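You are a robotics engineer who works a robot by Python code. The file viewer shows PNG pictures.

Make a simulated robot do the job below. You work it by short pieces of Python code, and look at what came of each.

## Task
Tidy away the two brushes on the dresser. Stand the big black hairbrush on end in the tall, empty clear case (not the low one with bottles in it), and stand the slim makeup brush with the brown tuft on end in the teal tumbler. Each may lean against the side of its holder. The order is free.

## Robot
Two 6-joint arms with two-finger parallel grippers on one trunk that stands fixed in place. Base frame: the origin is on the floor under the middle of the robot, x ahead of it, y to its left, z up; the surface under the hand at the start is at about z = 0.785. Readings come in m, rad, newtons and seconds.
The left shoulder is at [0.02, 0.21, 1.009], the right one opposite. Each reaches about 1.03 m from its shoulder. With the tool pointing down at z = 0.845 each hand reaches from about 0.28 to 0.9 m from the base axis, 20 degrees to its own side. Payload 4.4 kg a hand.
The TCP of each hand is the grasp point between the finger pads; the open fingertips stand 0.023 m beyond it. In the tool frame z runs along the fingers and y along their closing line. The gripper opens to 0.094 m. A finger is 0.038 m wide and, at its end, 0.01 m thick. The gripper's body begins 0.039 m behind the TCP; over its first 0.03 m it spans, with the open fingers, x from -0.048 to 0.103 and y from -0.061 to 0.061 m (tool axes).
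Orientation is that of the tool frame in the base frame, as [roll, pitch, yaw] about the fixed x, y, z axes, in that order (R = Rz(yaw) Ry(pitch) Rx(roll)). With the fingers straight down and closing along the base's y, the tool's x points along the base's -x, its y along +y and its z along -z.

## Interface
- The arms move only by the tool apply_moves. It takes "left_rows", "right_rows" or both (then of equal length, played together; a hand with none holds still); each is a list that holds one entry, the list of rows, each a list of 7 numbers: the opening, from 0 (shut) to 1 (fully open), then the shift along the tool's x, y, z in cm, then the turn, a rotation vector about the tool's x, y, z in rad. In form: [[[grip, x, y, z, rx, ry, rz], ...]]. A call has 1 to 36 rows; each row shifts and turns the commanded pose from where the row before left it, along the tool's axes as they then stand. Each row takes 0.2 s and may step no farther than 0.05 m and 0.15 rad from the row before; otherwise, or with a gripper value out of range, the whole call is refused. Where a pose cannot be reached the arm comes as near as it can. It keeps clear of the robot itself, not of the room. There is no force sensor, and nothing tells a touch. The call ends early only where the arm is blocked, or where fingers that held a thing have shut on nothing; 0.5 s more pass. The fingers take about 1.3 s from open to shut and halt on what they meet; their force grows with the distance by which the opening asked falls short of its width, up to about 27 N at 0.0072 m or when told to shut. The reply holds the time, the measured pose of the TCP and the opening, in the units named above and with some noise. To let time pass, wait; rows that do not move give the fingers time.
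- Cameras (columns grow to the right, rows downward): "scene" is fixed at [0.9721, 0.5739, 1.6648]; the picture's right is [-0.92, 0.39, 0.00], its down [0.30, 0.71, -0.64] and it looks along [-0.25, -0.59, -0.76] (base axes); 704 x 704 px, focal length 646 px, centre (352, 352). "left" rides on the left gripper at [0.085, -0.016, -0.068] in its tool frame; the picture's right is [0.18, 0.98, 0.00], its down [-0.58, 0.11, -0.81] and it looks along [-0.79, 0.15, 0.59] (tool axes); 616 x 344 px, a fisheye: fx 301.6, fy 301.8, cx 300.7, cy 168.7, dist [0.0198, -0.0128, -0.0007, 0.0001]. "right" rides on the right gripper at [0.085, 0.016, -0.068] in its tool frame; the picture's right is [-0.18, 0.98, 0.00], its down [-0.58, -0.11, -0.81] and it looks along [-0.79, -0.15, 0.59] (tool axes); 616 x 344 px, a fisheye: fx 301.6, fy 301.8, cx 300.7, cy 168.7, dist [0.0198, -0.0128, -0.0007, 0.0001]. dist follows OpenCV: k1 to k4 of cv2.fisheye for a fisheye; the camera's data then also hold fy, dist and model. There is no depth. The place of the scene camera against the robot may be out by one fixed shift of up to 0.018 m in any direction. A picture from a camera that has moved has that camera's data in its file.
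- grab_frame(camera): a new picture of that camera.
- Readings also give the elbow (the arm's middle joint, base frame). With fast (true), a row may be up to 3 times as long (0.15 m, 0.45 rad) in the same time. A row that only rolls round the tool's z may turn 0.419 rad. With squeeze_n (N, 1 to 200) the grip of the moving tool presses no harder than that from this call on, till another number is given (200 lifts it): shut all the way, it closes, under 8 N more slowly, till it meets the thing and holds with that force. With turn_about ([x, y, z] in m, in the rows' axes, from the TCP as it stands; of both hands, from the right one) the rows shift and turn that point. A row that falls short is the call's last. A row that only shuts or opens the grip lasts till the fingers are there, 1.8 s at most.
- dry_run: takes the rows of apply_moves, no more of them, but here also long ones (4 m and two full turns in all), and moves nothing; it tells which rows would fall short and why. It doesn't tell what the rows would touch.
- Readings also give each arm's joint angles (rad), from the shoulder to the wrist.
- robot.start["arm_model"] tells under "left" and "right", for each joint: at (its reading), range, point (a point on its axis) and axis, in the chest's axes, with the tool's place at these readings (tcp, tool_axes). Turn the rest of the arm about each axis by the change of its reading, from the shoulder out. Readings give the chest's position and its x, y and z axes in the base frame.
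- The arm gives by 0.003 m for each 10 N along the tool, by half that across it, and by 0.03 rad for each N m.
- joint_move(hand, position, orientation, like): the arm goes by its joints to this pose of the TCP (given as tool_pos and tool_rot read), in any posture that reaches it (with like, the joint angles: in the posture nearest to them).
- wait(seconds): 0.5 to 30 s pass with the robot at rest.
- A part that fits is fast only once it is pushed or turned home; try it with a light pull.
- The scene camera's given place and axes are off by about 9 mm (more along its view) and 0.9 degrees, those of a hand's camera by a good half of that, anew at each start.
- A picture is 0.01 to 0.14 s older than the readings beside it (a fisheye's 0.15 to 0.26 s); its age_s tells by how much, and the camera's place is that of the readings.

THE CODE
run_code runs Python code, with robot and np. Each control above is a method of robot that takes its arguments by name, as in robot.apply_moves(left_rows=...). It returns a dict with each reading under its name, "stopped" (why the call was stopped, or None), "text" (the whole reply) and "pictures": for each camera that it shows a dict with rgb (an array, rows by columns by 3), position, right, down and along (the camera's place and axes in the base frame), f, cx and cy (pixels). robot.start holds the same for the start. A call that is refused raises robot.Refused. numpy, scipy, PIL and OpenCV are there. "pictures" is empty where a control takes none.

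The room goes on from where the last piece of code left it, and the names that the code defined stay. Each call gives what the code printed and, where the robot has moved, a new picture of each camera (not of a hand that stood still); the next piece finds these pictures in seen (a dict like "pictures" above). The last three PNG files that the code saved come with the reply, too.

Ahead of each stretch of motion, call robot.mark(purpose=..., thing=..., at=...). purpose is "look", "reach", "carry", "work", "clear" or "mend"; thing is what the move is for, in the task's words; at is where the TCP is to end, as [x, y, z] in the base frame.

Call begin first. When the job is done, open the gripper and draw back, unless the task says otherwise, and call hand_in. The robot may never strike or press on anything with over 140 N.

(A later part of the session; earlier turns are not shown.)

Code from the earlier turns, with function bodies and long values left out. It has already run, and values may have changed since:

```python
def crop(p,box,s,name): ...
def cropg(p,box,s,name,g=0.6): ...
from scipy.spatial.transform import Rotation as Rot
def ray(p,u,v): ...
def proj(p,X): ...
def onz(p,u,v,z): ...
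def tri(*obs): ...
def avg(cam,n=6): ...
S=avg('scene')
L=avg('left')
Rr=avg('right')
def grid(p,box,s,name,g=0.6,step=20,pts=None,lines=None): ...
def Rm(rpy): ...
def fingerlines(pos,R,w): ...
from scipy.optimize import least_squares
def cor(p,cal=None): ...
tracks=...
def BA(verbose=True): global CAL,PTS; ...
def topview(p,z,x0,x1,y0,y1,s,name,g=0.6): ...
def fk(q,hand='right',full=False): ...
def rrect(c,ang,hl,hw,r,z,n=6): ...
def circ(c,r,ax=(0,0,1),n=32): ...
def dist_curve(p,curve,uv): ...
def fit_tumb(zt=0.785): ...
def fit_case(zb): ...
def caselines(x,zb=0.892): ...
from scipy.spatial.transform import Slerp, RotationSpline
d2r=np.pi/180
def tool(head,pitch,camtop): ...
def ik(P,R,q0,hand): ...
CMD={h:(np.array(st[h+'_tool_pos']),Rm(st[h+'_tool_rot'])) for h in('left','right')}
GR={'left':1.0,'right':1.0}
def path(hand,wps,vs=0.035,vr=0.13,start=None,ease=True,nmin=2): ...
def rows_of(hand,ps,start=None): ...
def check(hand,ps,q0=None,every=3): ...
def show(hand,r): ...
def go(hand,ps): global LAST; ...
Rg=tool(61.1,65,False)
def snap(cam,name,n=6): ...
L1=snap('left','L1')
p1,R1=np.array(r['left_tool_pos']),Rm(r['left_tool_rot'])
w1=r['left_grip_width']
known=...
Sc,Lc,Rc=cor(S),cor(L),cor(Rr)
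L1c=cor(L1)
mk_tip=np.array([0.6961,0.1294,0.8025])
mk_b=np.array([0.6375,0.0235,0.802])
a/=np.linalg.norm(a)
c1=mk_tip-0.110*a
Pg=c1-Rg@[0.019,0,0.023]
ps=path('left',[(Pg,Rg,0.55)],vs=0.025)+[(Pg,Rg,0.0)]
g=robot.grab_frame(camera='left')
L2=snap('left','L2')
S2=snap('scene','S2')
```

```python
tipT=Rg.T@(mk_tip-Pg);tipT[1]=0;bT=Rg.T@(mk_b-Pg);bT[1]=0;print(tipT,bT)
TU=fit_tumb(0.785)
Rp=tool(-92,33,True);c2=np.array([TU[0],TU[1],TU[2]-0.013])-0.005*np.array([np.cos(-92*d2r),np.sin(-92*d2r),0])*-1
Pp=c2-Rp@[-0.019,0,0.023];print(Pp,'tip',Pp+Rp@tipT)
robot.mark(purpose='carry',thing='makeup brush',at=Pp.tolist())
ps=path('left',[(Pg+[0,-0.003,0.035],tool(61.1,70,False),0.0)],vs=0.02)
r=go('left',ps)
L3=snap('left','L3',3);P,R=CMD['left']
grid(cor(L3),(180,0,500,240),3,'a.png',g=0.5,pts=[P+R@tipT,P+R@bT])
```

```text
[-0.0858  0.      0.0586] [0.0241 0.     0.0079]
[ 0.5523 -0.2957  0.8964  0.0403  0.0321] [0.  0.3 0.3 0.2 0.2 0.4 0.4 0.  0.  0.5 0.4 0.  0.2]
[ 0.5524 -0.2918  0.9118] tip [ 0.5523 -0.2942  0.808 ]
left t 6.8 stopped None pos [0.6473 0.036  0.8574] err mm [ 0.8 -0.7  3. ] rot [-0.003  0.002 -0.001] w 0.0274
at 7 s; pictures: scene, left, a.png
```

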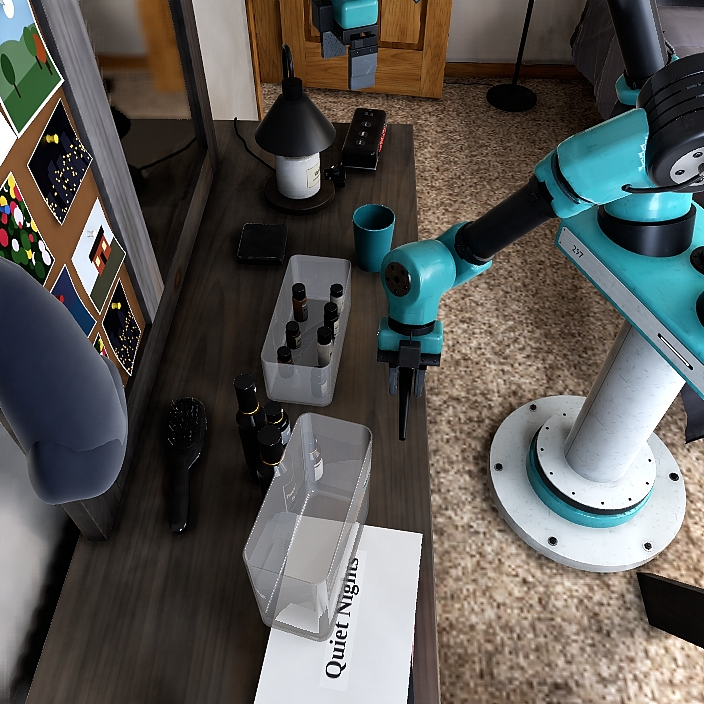

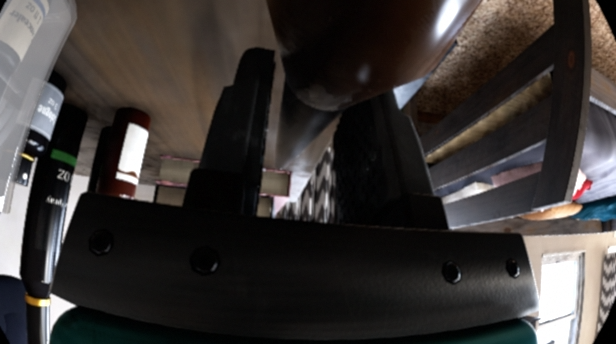

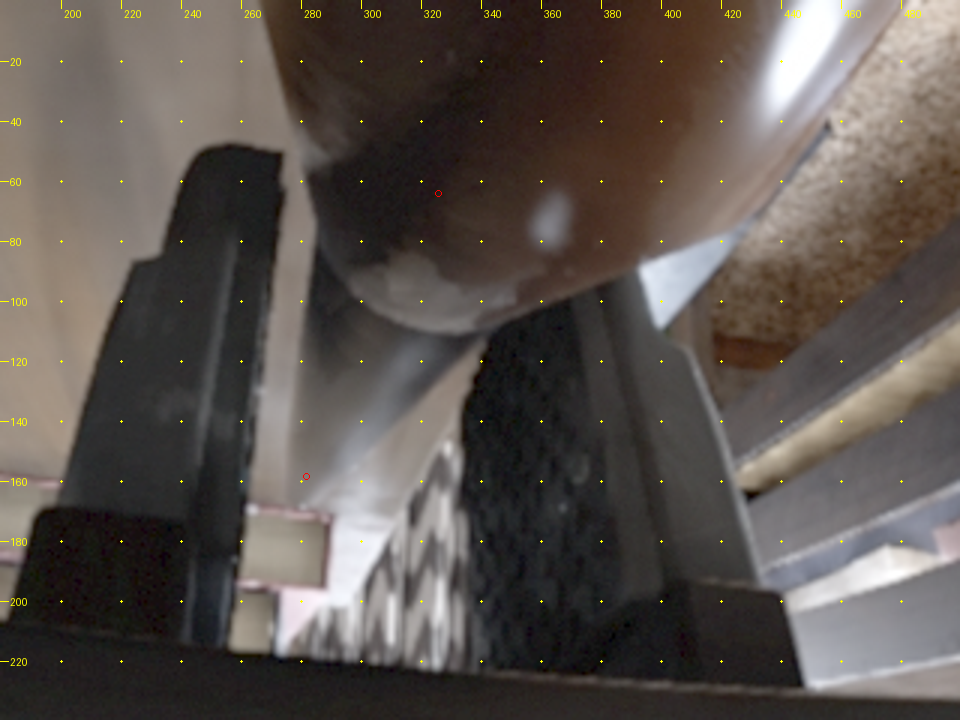

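```python
Pa=Pp+[0,0,0.108]
sl=Slerp([0,1],Rot.from_matrix([CMD['left'][1],Rp]))
ps=path('left',[(np.array([0.62,-0.04,0.96]),sl(0.38).as_matrix(),0),(np.array([0.575,-0.20,1.025]),sl(0.82).as_matrix(),0),(Pa,Rp,0)])
check('left',ps)
for p,R,g in ps: print((p+R@tipT).round(3),(p+R@[0.103,-0.016,-0.039]).round(3),(p+R@[0.103,-0.016,-0.09]).round(3))
t=robot.dry_run(left_rows=[rows_of('left',ps)])['text'];print(t)
```

```text
0 [0.644 0.03  0.869] wr [ 0.618 -0.014  1.039] [-0.42  0.92  1.81 -0.94  0.78  2.29] err 0.0000 dq 0.08
3 [ 0.625 -0.023  0.945] wr [ 0.618 -0.008  1.122] [-0.49  0.82  1.69 -0.37  0.76  1.97] err 0.0000 dq 0.18
6 [ 0.603 -0.099  0.996] wr [ 0.607 -0.025  1.157] [-0.54  0.79  1.58  0.11  0.76  1.79] err 0.0000 dq 0.15
9 [ 0.577 -0.191  1.025] wr [ 0.585 -0.073  1.156] [-0.6   0.82  1.5   0.53  0.71  1.65] err 0.0000 dq 0.14
12 [ 0.555 -0.28   1.022] wr [ 0.561 -0.135  1.122] [-0.66  0.91  1.43  0.92  0.64  1.47] err 0.0000 dq 0.10
13 [ 0.552 -0.292  1.02 ] wr [ 0.558 -0.143  1.116] [-0.66  0.92  1.42  0.98  0.64  1.44] err 0.0000 dq 0.05
[0.69  0.117 0.838] [ 0.607 -0.074  0.877] [ 0.599 -0.087  0.926]
[0.681 0.099 0.855] [ 0.605 -0.089  0.919] [ 0.6   -0.096  0.969]
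[0.67  0.077 0.87 ] [ 0.603 -0.105  0.957] [ 0.6   -0.106  1.008]
[0.659 0.052 0.882] [ 0.602 -0.121  0.992] [ 0.599 -0.117  1.043]
[0.647 0.023 0.89 ] [ 0.6   -0.138  1.022] [ 0.599 -0.127  1.072]
[ 0.635 -0.01   0.899] [ 0.597 -0.156  1.05 ] [ 0.597 -0.141  1.098]
[ 0.622 -0.047  0.908] [ 0.594 -0.177  1.075] [ 0.595 -0.156  1.121]
[ 0.61  -0.086  0.916] [ 0.59  -0.198  1.096] [ 0.592 -0.172  1.14 ]
[ 0.597 -0.126  0.922] [ 0.586 -0.22   1.113] [ 0.588 -0.19   1.154]
[ 0.585 -0.168  0.924] [ 0.582 -0.243  1.123] [ 0.584 -0.209  1.161]
[ 0.574 -0.209  0.922] [ 0.577 -0.266  1.127] [ 0.579 -0.229  1.162]
[ 0.563 -0.25   0.92 ] [ 0.573 -0.29   1.129] [ 0.575 -0.25   1.161]
[ 0.556 -0.28   0.918] [ 0.569 -0.307  1.129] [ 0.571 -0.265  1.158]
[ 0.552 -0.294  0.916] [ 0.568 -0.316  1.127] [ 0.569 -0.273  1.155]
every row is in reach
at 7 s; pictures: scene
```

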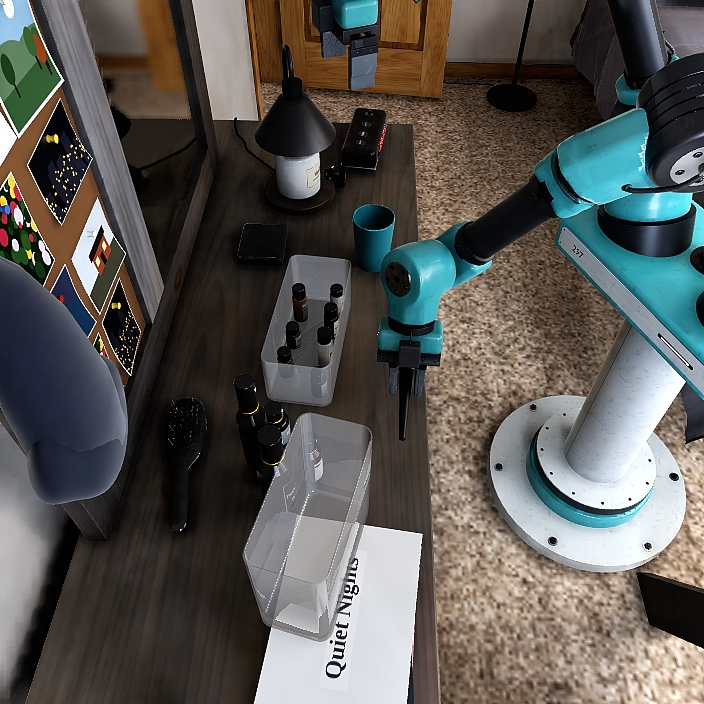

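```python
r=go('left',ps)
L4=snap('left','L4',4);S4=snap('scene','S4',4);P,R=CMD['left']
tl=[circ(TU[:3],TU[3]),circ([TU[0],TU[1],0.786],TU[4])]
grid(cor(L4),(180,0,500,240),3,'a.png',g=0.5,pts=[P+R@tipT,P+R@bT],lines=tl)
grid(cor(S4),(320,100,460,290),5,'b.png',g=0.6,pts=[P+R@tipT,P+R@bT],lines=tl)
```

```text
left t 8.7 stopped stopped in row 7 (left hand): the held thing left the tool; the commanded pose is now the measured one pos [ 0.6131 -0.0713  0.9794] err mm [ 60.7 220.5 -40.4] rot [ 0.67  -0.188 -0.2  ] w 0.0001
t: 8.7
left_tool_pos: [0.6131, -0.0713, 0.9794]
left_tool_rot: [-3.052, -0.304, -1.872]
left_grip_width: 0.0001
left_joint angles: [-0.522, 0.794, 0.0, 1.613, -0.04, 0.757, 1.836]
left_elbow: [0.3302, 0.1388, 1.3528]
right_tool_pos: [0.6052, -0.3003, 1.2089]
right_tool_rot: [-3.141, 0.0, -3.141]
right_grip_width: 0.0942
right_joint angles: [-0.188, 0.372, 0.0, 1.468, -0.351, 1.382, 0.269]
right_elbow: [0.2251, -0.3146, 1.4174]
left joints allow a turn about the tool's z of: [4.712, -1.047]
chest position: [-0.0002, 0.0007, 1.0094]
chest axes: [[1.0, 0.0, 0.0], [0.0, 1.0, 0.0], [0.0, 0.0, 1.0]]
stopped in row 7 (left hand): the held thing left the tool; the commanded pose is now the measured one
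at 9 s; pictures: scene, left, a.png, b.png
```

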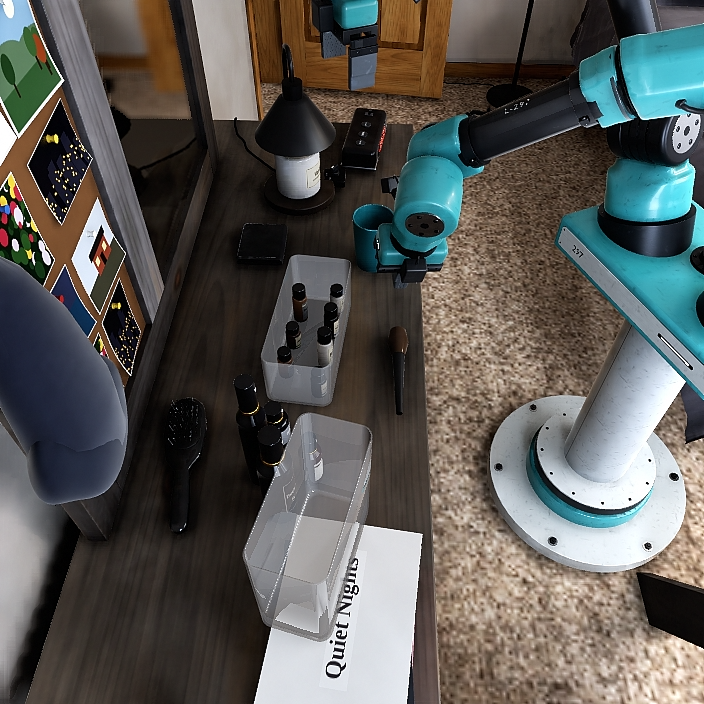

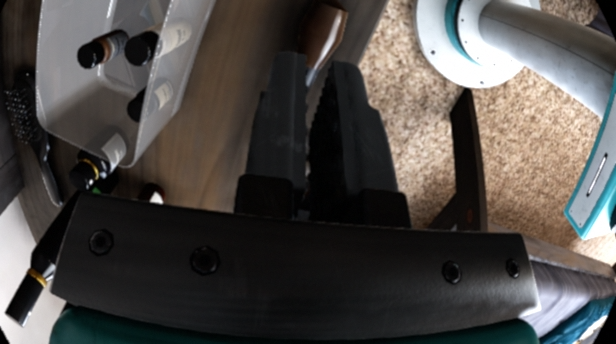

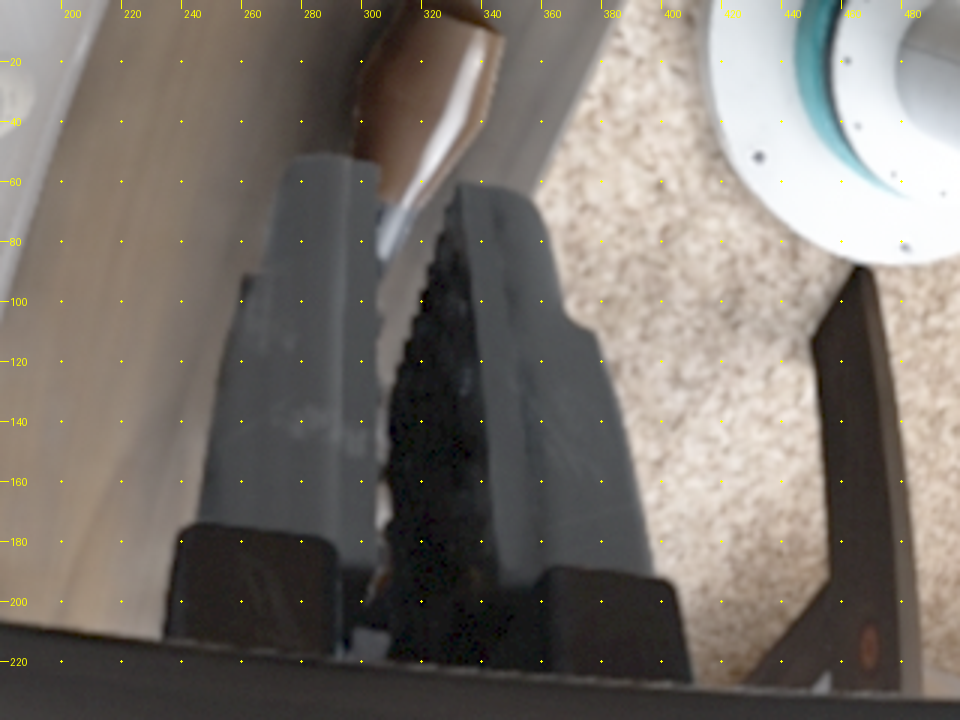

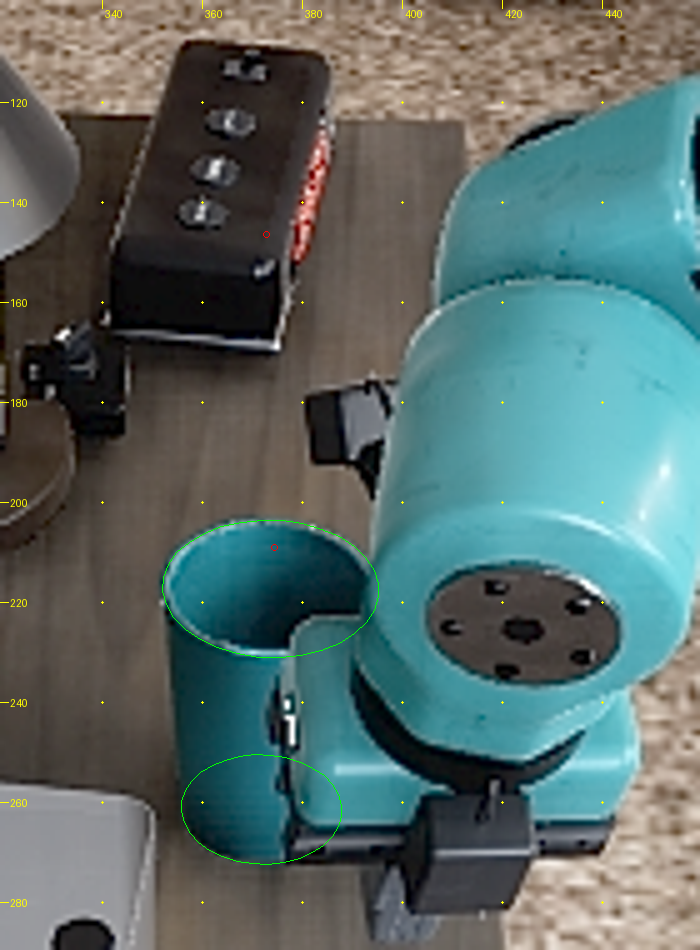

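```python
CMD['left']=(np.array(r['left_tool_pos']),Rm(r['left_tool_rot']));GR['left']=0.0
L4=snap('left','L4',6);S4=snap('scene','S4',8)
grid(cor(L4),(240,0,400,130),7,'a.png',g=0.6,step=10)
grid(cor(S4),(365,315,435,425),10,'b.png',g=0.5,step=10)
grid(cor(L4),(0,0,240,330),3.5,'c.png',g=0.5)
```

```text
at 9 s; pictures: a.png, b.png, c.png
```

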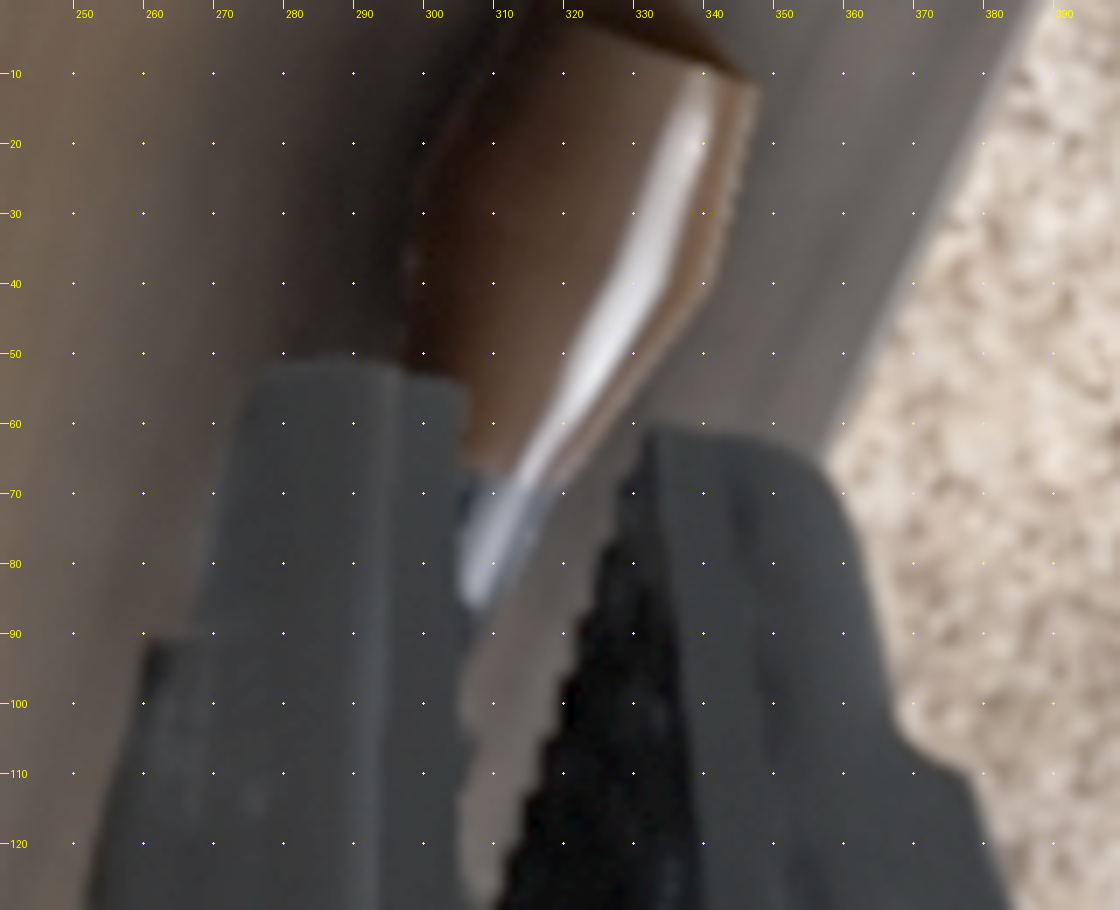

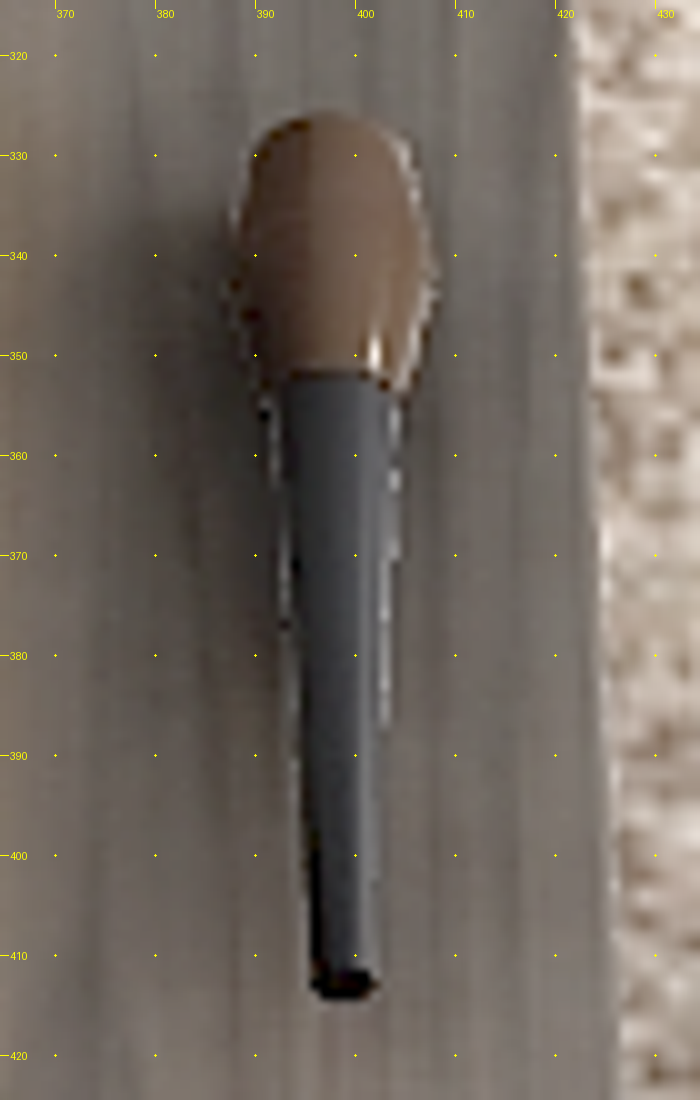

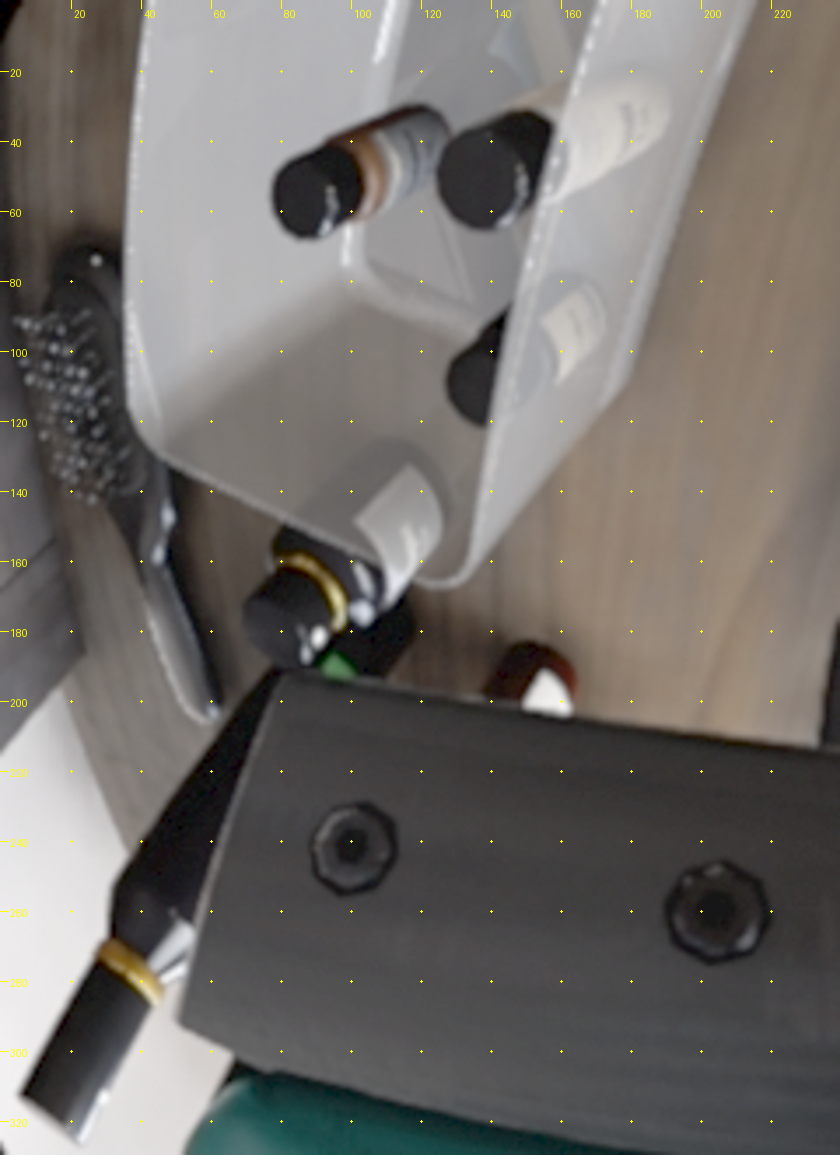

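```python
tracks['C']['L4']=(86.5,56.5);tracks['D']['L4']=(137,51);tracks['T3']['L4']=(79,180);tracks['T1r']['L4']=(35.5,278);tracks['hbend']['L4']=(58,204);tracks['T1']['L4']=(14,319.5)
BA()
S4c,L4c=cor(S4),cor(L4)
for z in (0.795,0.80,0.805):
    t_=onz(S4c,398.8,413,z);b_=onz(S4c,398,351.6,z+0.0105);print(z,t_,b_,np.linalg.norm((t_-b_)[:2]),np.degrees(np.arctan2(*(t_-b_)[1::-1])),proj(L4c,b_), 'wide',onz(L4c,299,28,z),onz(L4c,341.5,41,z),onz(S4c,387.5,342,z),onz(S4c,408,342,z))
```

```text
{'scene': array([-0.0086, -0.0001,  0.005 , -0.0076,  0.0156,  0.005 ]), 'left': array([-0.0017,  0.0032,  0.0159, -0.007 , -0.0066, -0.0063]), 'right': array([-0.0003, -0.0022, -0.0004,  0.0035,  0.0035, -0.007 ])}
A [ 0.7375 -0.2083  0.8622] {'S': [-0.5, 0.5], 'R': [0.2, -0.8], 'L': [-0.7, 0.4]}
B [ 0.771  -0.1528  0.8352] {'S': [-0.1, 0.6], 'R': [0.2, -0.2], 'L': [-0.8, 0.1]}
C [ 0.8042 -0.0966  0.845 ] {'S': [0.2, 0.4], 'R': [0.7, -0.2], 'L4': [-0.4, -0.4]}
D [ 0.7346 -0.0917  0.8678] {'S': [0.3, 0.3], 'R': [0.3, -0.1], 'L4': [-0.3, -0.2]}
E [ 0.7681 -0.0383  0.8447] {'S': [-0.2, -0.1], 'R': [0.2, -0.2]}
T1 [0.9034 0.0698 1.017 ] {'S': [0.1, -0.0], 'R': [0.2, 0.3], 'L4': [0.0, -0.2]}
T1r [0.9031 0.0686 0.9634] {'S': [-0.0, -0.1], 'R': [0.1, 1.1], 'L': [-0.9, 0.0], 'L1': [1.5, -0.2], 'L4': [-0.1, -0.5]}
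T2 [0.8951 0.1345 0.9817] {'S': [0.3, 0.1], 'R': [-0.4, 0.4]}
T2r [0.8959 0.1345 0.9346] {'S': [0.0, -0.4], 'R': [-0.5, 0.3], 'L': [0.8, -0.2]}
T3 [0.8622 0.0187 0.8665] {'S': [0.0, 0.2], 'R': [-0.2, -0.9], 'L4': [-0.5, 0.2]}
T4 [0.8362 0.1022 0.8901] {'S': [-0.2, -0.2], 'R': [0.0, -0.3], 'L': [0.2, 0.1]}
book [0.7574 0.2902 0.8931] {'S': [-1.8, -0.4], 'R': [1.1, -0.5], 'L': [1.0, -0.4]}
hbend [1.0413 0.1146 0.7966] {'S': [0.2, 0.0], 'R': [-0.4, 1.1], 'L4': [0.4, -0.1]}
mktip [0.696  0.1297 0.8024] {'S': [0.2, 0.2], 'L': [-0.4, 0.3], 'L1': [0.1, -0.1]}
knot [ 0.9205 -0.3719  0.8099] {'S': [0.6, 1.2], 'R': [-0.3, 0.7], 'L': [-0.8, 0.2]}
pinkb [0.7586 0.2916 0.7842] {'L': [0.0, 0.5], 'R': [-0.3, -0.3], 'L1': [0.2, 0.0]}
whiteb [0.7592 0.2907 0.8692] {'L': [0.0, 1.1], 'R': [-0.8, -0.8], 'L1': [0.4, -0.0]}
mkb_top [0.6374 0.0235 0.8122] {'S': [0.1, -0.0], 'L1': [-0.0, -0.0]}
[('S', [-0.1, 0.1]), ('S', [0.5, -0.6]), ('S', [-0.1, -0.5]), ('S', [-0.1, -0.8]), ('S', [1.2, 1.3]), ('S', [-0.4, -0.2]), ('S', [-0.4, -0.2]), ('S', [0.2, 0.0]), ('L', [1.4, -2.2]), ('L', [-2.2, -5.1]), ('L', [-1.6, 0.6]), ('R', [1.1, -0.9]), ('R', [3.1, 1.6]), ('R', [-2.5, -1.2]), ('R', [-1.5, 1.8]), ('S1', [0.1, -0.3]), ('S1', [-0.3, -0.0]), ('L1', [2.9, 4.6]), ('L1', [-1.0, 1.4]), ('L1', [-1.0, 1.8])]
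0.795 [0.6667 0.059  0.795 ] [ 0.6154 -0.05    0.8055] 0.12043241695433657 64.8063989736054 [311.3738  59.7721] wide [ 0.6238 -0.0768  0.795 ] [ 0.5882 -0.0626  0.795 ] [ 0.6183 -0.0847  0.795 ] [ 0.5849 -0.0704  0.795 ]
0.8 [0.6685 0.0619 0.8   ] [ 0.6175 -0.0464  0.8105] 0.11968656716423852 64.80863598724679 [309.1657  65.5761] wide [ 0.6235 -0.0776  0.8   ] [ 0.5885 -0.0637  0.8   ] [ 0.6204 -0.0809  0.8   ] [ 0.5872 -0.0668  0.8   ]
0.805 [0.6703 0.0649 0.805 ] [ 0.6196 -0.0428  0.8155] 0.11894071755887595 64.8109010564774 [306.9028  71.5471] wide [ 0.6232 -0.0784  0.805 ] [ 0.5889 -0.0648  0.805 ] [ 0.6224 -0.0771  0.805 ] [ 0.5895 -0.0631  0.805 ]
at 9 s; pictures: none, as the robot has not moved
```

```python
mk_tip=np.array([0.6692,0.0631,0.802]);mk_b=np.array([0.6187,-0.0448,0.802]);a=(mk_tip-mk_b);a/=np.linalg.norm(a)
Rg=tool(64.9,70,False);c1=mk_tip-0.099*a;c1[2]=0.7885
Pg=c1-Rg@[0.019,0,0.023];print(Pg)
ps=path('left',[(Pg-0.06*Rg[:,2],Rg,0.55),(Pg,Rg,0.55)],vs=0.028)
check('left',ps)
robot.mark(purpose='mend',thing='makeup brush',at=Pg.tolist())
KW=dict(squeeze_n=22);r=go('left',ps+[(Pg,Rg,0.0)]);KW={}
L5=snap('left','L5',4);S5=snap('scene','S5',4)
grid(cor(L5),(180,0,500,240),3,'a.png',g=0.4,pts=[mk_tip,mk_b])
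grid(cor(S5),(350,310,450,430),7,'c.png',g=0.45,pts=[mk_tip,mk_b],step=10)
```

```text
[ 0.6315 -0.0175  0.8166]
0 [ 0.613 -0.069  0.972] wr [ 0.612 -0.023  1.143] [-0.53  0.81  1.62 -0.12  0.76  1.88] err 0.0000 dq 0.08
3 [ 0.617 -0.055  0.929] wr [ 0.603 -0.067  1.105] [-0.56  0.88  1.7  -0.56  0.81  2.18] err 0.0000 dq 0.14
6 [ 0.624 -0.034  0.865] wr [ 0.598 -0.09   1.031] [-0.53  0.99  1.76 -0.92  0.87  2.41] err 0.0000 dq 0.08
9 [ 0.631 -0.018  0.817] wr [ 0.606 -0.072  0.983] [-0.47  1.05  1.77 -1.01  0.81  2.47] err 0.0000 dq 0.02
left t 12.1 stopped None pos [ 0.6291 -0.0177  0.8166] err mm [-2.4 -0.2 -0. ] rot [0.002 0.002 0.004] w 0.0272
at 12 s; pictures: scene, left, a.png, c.png
```

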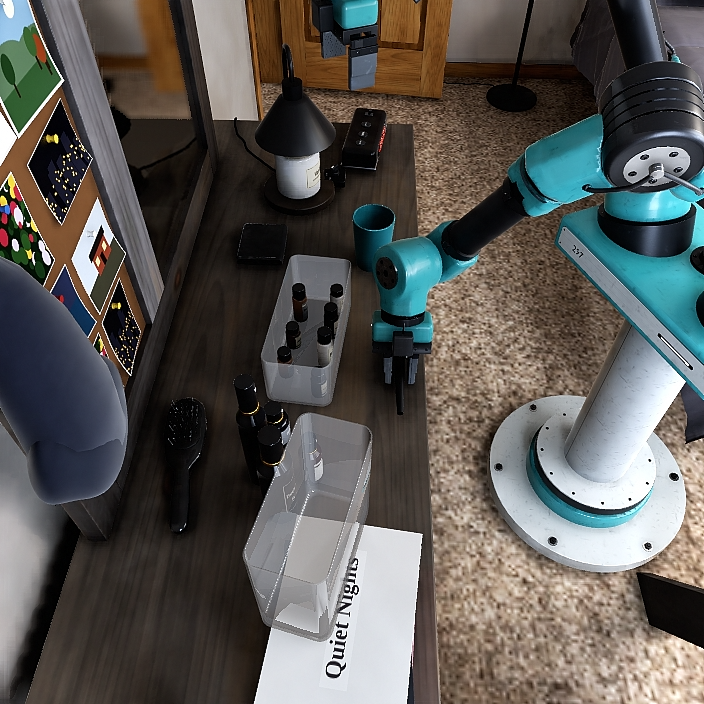

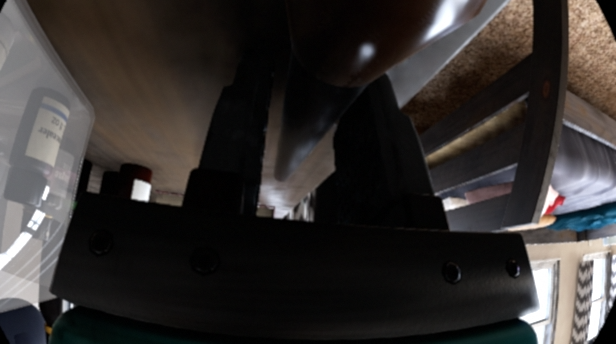

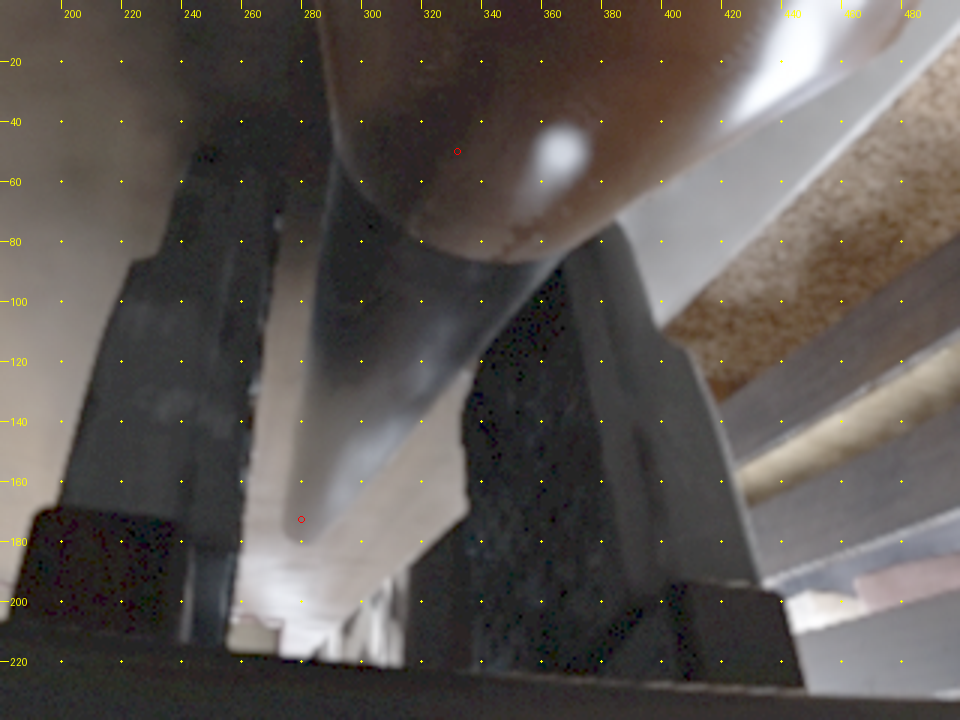

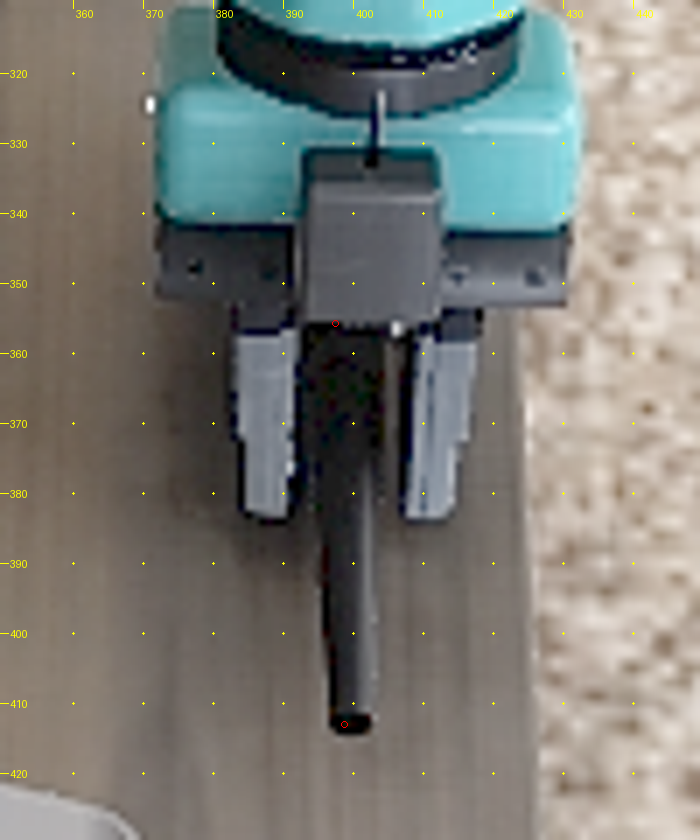

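```python
Pm,Rmm=np.array(r['left_tool_pos']),Rm(r['left_tool_rot'])
tipT=Rmm.T@(mk_tip-Pm);tipT[1]=0;bT=Rmm.T@(mk_b-Pm);bT[1]=0;print(tipT,bT)
Sc=cor(S);TU=fit_tumb(0.785)
Rp=tool(-92,26,True);hd=np.array([np.cos(-92*d2r),np.sin(-92*d2r),0])
c2=np.array([TU[0],TU[1],TU[2]-0.012])+0.006*hd
Pp=c2-Rp@[-0.019,0,0.023];print(Pp,'tip',Pp+Rp@tipT)
robot.mark(purpose='carry',thing='makeup brush',at=Pp.tolist())
sl=Slerp([0,1],Rot.from_matrix([CMD['left'][1],Rp]))
ps=path('left',[(Pg+[0,-0.008,0.04],sl(0.08).as_matrix(),0),(np.array([0.612,-0.09,0.94]),sl(0.5).as_matrix(),0)],vs=0.022,vr=0.09)
for p,R,g in ps: print((p+R@tipT).round(3),(p+R@[0.103,-0.04,-0.039]).round(3),round((p+R@[0.103,-0.04,-0.039])[:2]@[0.848,-0.53],3))
r=go('left',ps)
L6=snap('left','L6',4)
grid(cor(L6),(180,0,500,240),3,'a.png',g=0.5)
```

```text
[-0.0797  0.      0.0446] [0.0322 0.     0.0038]
[ 0.5518 -0.2953  0.8963  0.0403  0.0321] [0.1 0.3 0.3 0.2 0.2 0.4 0.5 0.  0.  0.5 0.4 0.  0.2]
[ 0.552  -0.2889  0.9115] tip [ 0.5519 -0.2941  0.8203]
[0.669 0.062 0.81 ] [ 0.622 -0.136  0.831] 0.599
[0.668 0.058 0.825] [ 0.623 -0.139  0.858] 0.602
[0.666 0.051 0.837] [ 0.625 -0.144  0.886] 0.607
[0.663 0.042 0.847] [ 0.627 -0.149  0.911] 0.611
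[0.659 0.032 0.854] [ 0.628 -0.154  0.934] 0.614
[0.655 0.022 0.86 ] [ 0.628 -0.158  0.955] 0.617
[0.649 0.01  0.864] [ 0.628 -0.162  0.973] 0.619
[ 0.644 -0.003  0.867] [ 0.628 -0.167  0.99 ] 0.621
[ 0.638 -0.018  0.869] [ 0.628 -0.171  1.005] 0.623
[ 0.633 -0.03   0.869] [ 0.627 -0.175  1.014] 0.624
[ 0.631 -0.036  0.869] [ 0.626 -0.177  1.018] 0.625
left t 14.8 stopped None pos [ 0.6126 -0.0885  0.9411] err mm [0.6 1.5 1.1] rot [0.002 0.001 0.001] w 0.0272
at 15 s; pictures: scene, left, a.png
```

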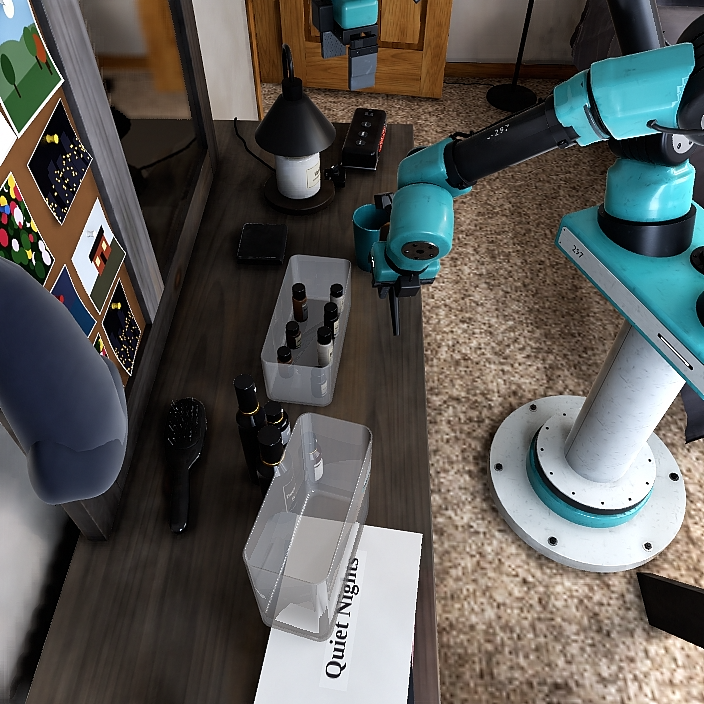

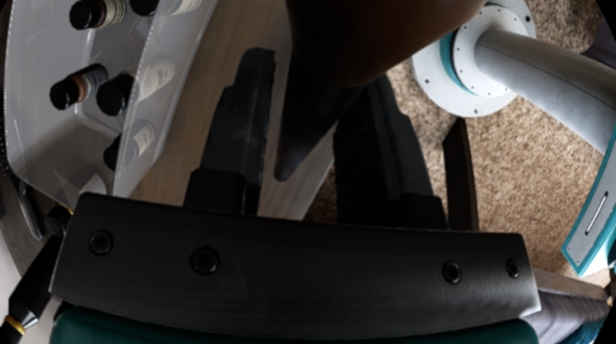

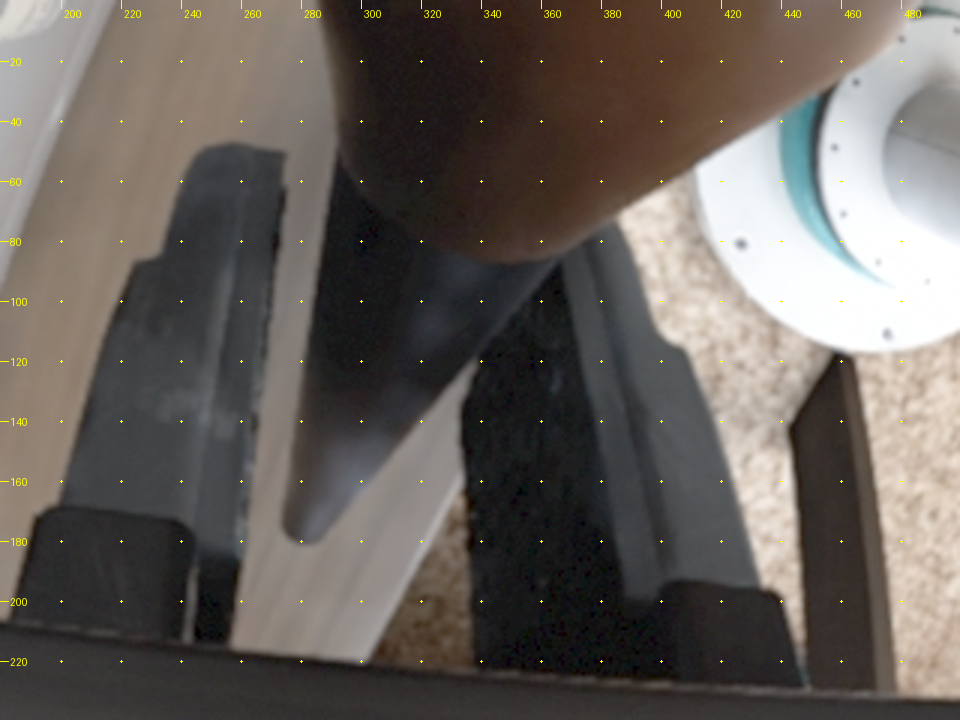

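```python
Pa=Pp+[0,0,0.095]
ps=path('left',[(np.array([0.577,-0.21,1.005]),sl(0.84).as_matrix(),0),(Pa,Rp,0)],vs=0.025,vr=0.09)
for p,R,g in ps: print((p+R@tipT).round(3),round(np.linalg.norm((p+R@tipT)[:2]-TU[:2]),3),(p+R@[0.103,-0.016,-0.09]).round(3))
check('left',ps)
r=go('left',ps)
L7=snap('left','L7',4);S7=snap('scene','S7',4);P,R=np.array(r['left_tool_pos']),Rm(r['left_tool_rot'])
tl=[circ(TU[:3],TU[3]),circ([TU[0],TU[1],0.786],TU[4])]
grid(cor(L7),(180,0,500,240),3,'a.png',g=0.5,pts=[P+R@tipT,P+R@bT],lines=tl)
grid(cor(S7),(320,100,460,290),5,'b.png',g=0.6,pts=[P+R@tipT,P+R@bT],lines=tl)
```

```text
[ 0.627 -0.047  0.875] 0.26 [ 0.603 -0.155  1.073]
[ 0.62  -0.07   0.886] 0.235 [ 0.602 -0.163  1.092]
[ 0.612 -0.095  0.896] 0.209 [ 0.6   -0.171  1.11 ]
[ 0.604 -0.121  0.904] 0.182 [ 0.597 -0.18   1.124]
[ 0.596 -0.148  0.911] 0.154 [ 0.594 -0.189  1.135]
[ 0.587 -0.177  0.915] 0.124 [ 0.59  -0.2    1.141]
[ 0.579 -0.206  0.915] 0.093 [ 0.586 -0.212  1.142]
[ 0.57  -0.235  0.915] 0.063 [ 0.581 -0.225  1.142]
[ 0.561 -0.263  0.915] 0.033 [ 0.575 -0.239  1.141]
[ 0.555 -0.284  0.915] 0.012 [ 0.571 -0.249  1.139]
[ 0.552 -0.294  0.915] 0.001 [ 0.569 -0.254  1.139]
0 [ 0.61  -0.099  0.948] wr [ 0.614 -0.025  1.109] [-0.51  0.85  1.59  0.13  0.68  1.75] err 0.0000 dq 0.06
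3 [ 0.594 -0.154  0.989] wr [ 0.601 -0.044  1.127] [-0.54  0.84  1.52  0.47  0.7   1.6 ] err 0.0000 dq 0.12
6 [ 0.574 -0.219  1.005] wr [ 0.582 -0.079  1.113] [-0.57  0.87  1.48  0.85  0.69  1.41] err 0.0000 dq 0.13
9 [ 0.555 -0.281  1.006] wr [ 0.561 -0.124  1.088] [-0.6   0.93  1.45  1.17  0.68  1.22] err 0.0000 dq 0.08
10 [ 0.552 -0.289  1.006] wr [ 0.558 -0.13   1.084] [-0.61  0.94  1.44  1.21  0.68  1.19] err 0.0000 dq 0.04
left t 17.4 stopped None pos [ 0.5525 -0.2893  1.0053] err mm [ 0.5 -0.4 -1.2] rot [-0.001  0.002 -0.   ] w 0.0272
at 17 s; pictures: scene, left, a.png, b.png
```

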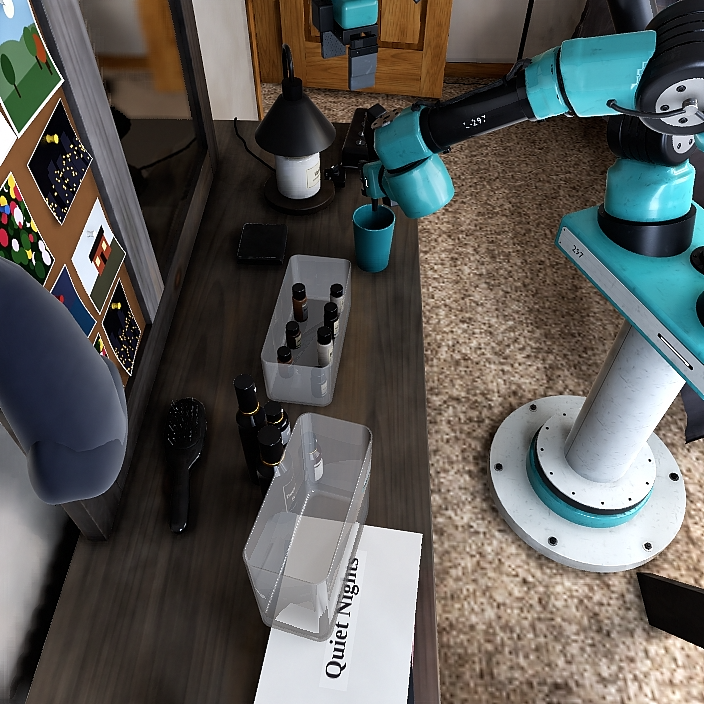

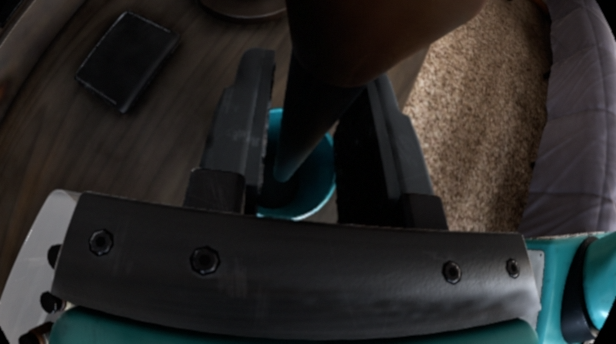

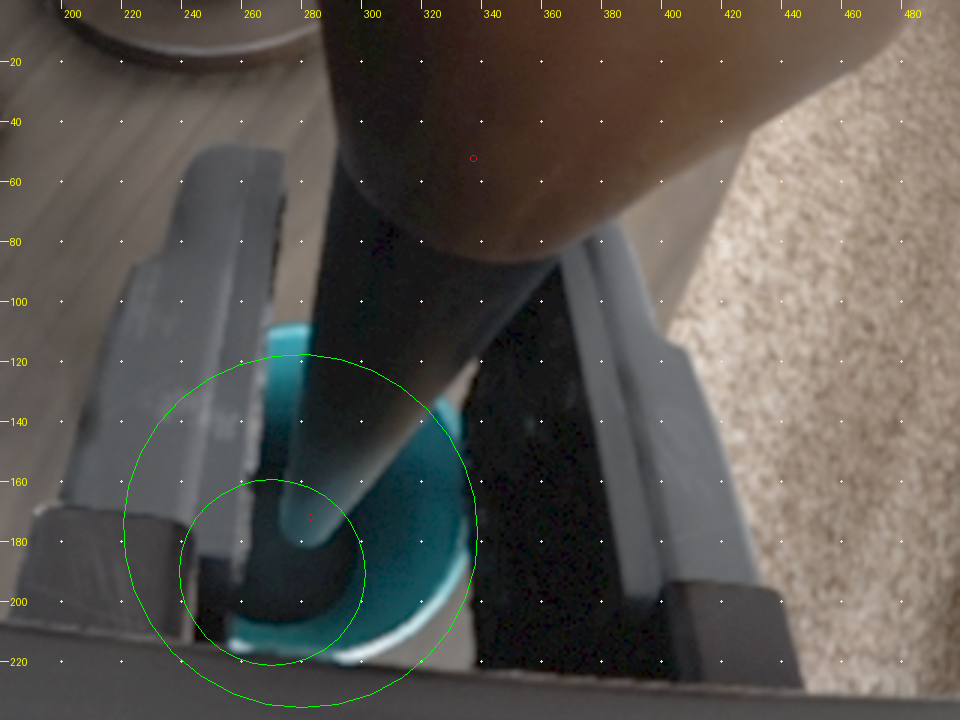

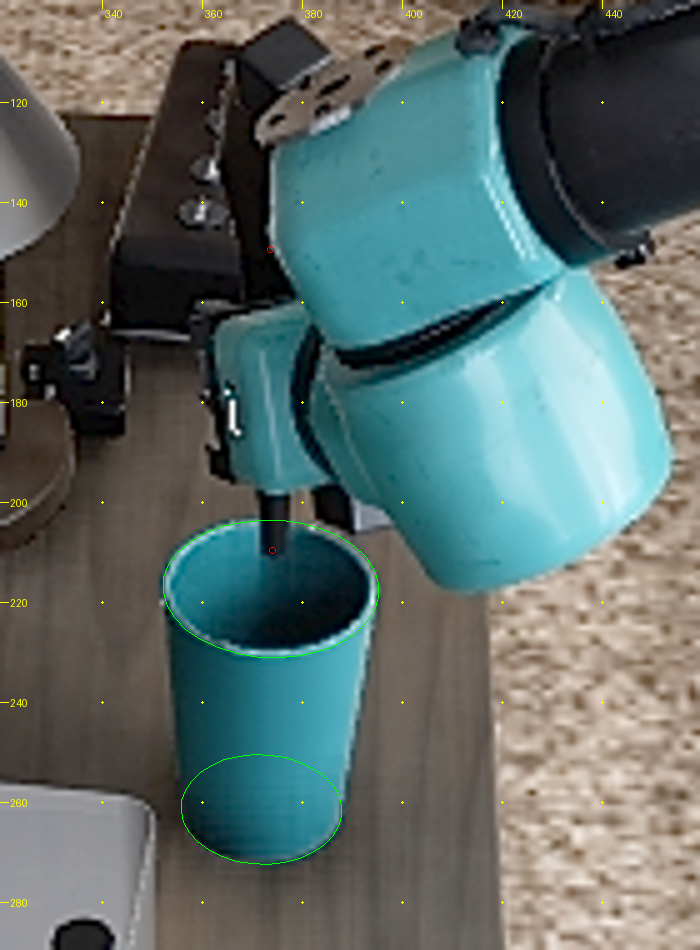

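```python
L7c=cor(L7)
top=[(352,217),(395,218),(372,203.2),(374,230.8),(358,207.3),(389,208.3),(358,227),(389,227.3)]
topL=[(276,107.5),(328,132),(336,187),(322,207),(300,219.5),(260,217)]
def rr(x): return [dist_curve(Sc,circ(x[:3],x[3],n=64),uv)/0.5 for uv in top]+[dist_curve(L7c,circ(x[:3],x[3],n=64),uv)/1.5 for uv in topL]
s=least_squares(rr,[0.549,-0.302,0.89,0.04],x_scale=0.01);print(s.x,s.fun.round(1))
print('wallet',tri((Sc,236.5,257.5),(cor(Rr),267.5,53),(L7c,75,77)),tri((Sc,284,258.5),(L7c,119,108),(cor(Rr),279.5,15)),tri((Sc,244,223),(L7c,126,11),(cor(Rr),212,45)))
print([robot.grab_frame(camera='left')['pictures']['left']['age_s'] for _ in range(3)])
```

```text
[ 0.5484 -0.3049  0.8882  0.0407] [1.  0.6 0.6 0.4 0.3 0.  0.3 0.7 1.3 0.7 0.7 0.6 0.2 0.7]
wallet (array([ 0.7984, -0.4018,  0.7965]), [0.0019, 0.0031, 0.0048]) (array([ 0.7192, -0.3595,  0.8052]), [0.0077, 0.0066, 0.0031]) (array([ 0.7538, -0.494 ,  0.8004]), [0.0024, 0.0039, 0.002])
[0.229, 0.229, 0.229]
at 17 s; pictures: none, as the robot has not moved
```

```python
r=robot.wait(seconds=0.5);show('left',r)
L7=snap('left','L7',4);L7c=cor(L7);P,R=np.array(r['left_tool_pos']),Rm(r['left_tool_rot'])
grid(L7c,(180,60,400,240),4.5,'a.png',g=0.5,pts=[P+R@tipT],lines=tl)
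grid(L7c,(0,0,300,200),3.5,'b.png',g=0.45)
```

```text
left t 17.9 stopped None pos [ 0.5527 -0.2889  1.0055] err mm [ 0.7  0.  -1. ] rot [ 0.003  0.002 -0.001] w 0.0272
at 18 s; pictures: scene, a.png, b.png
```

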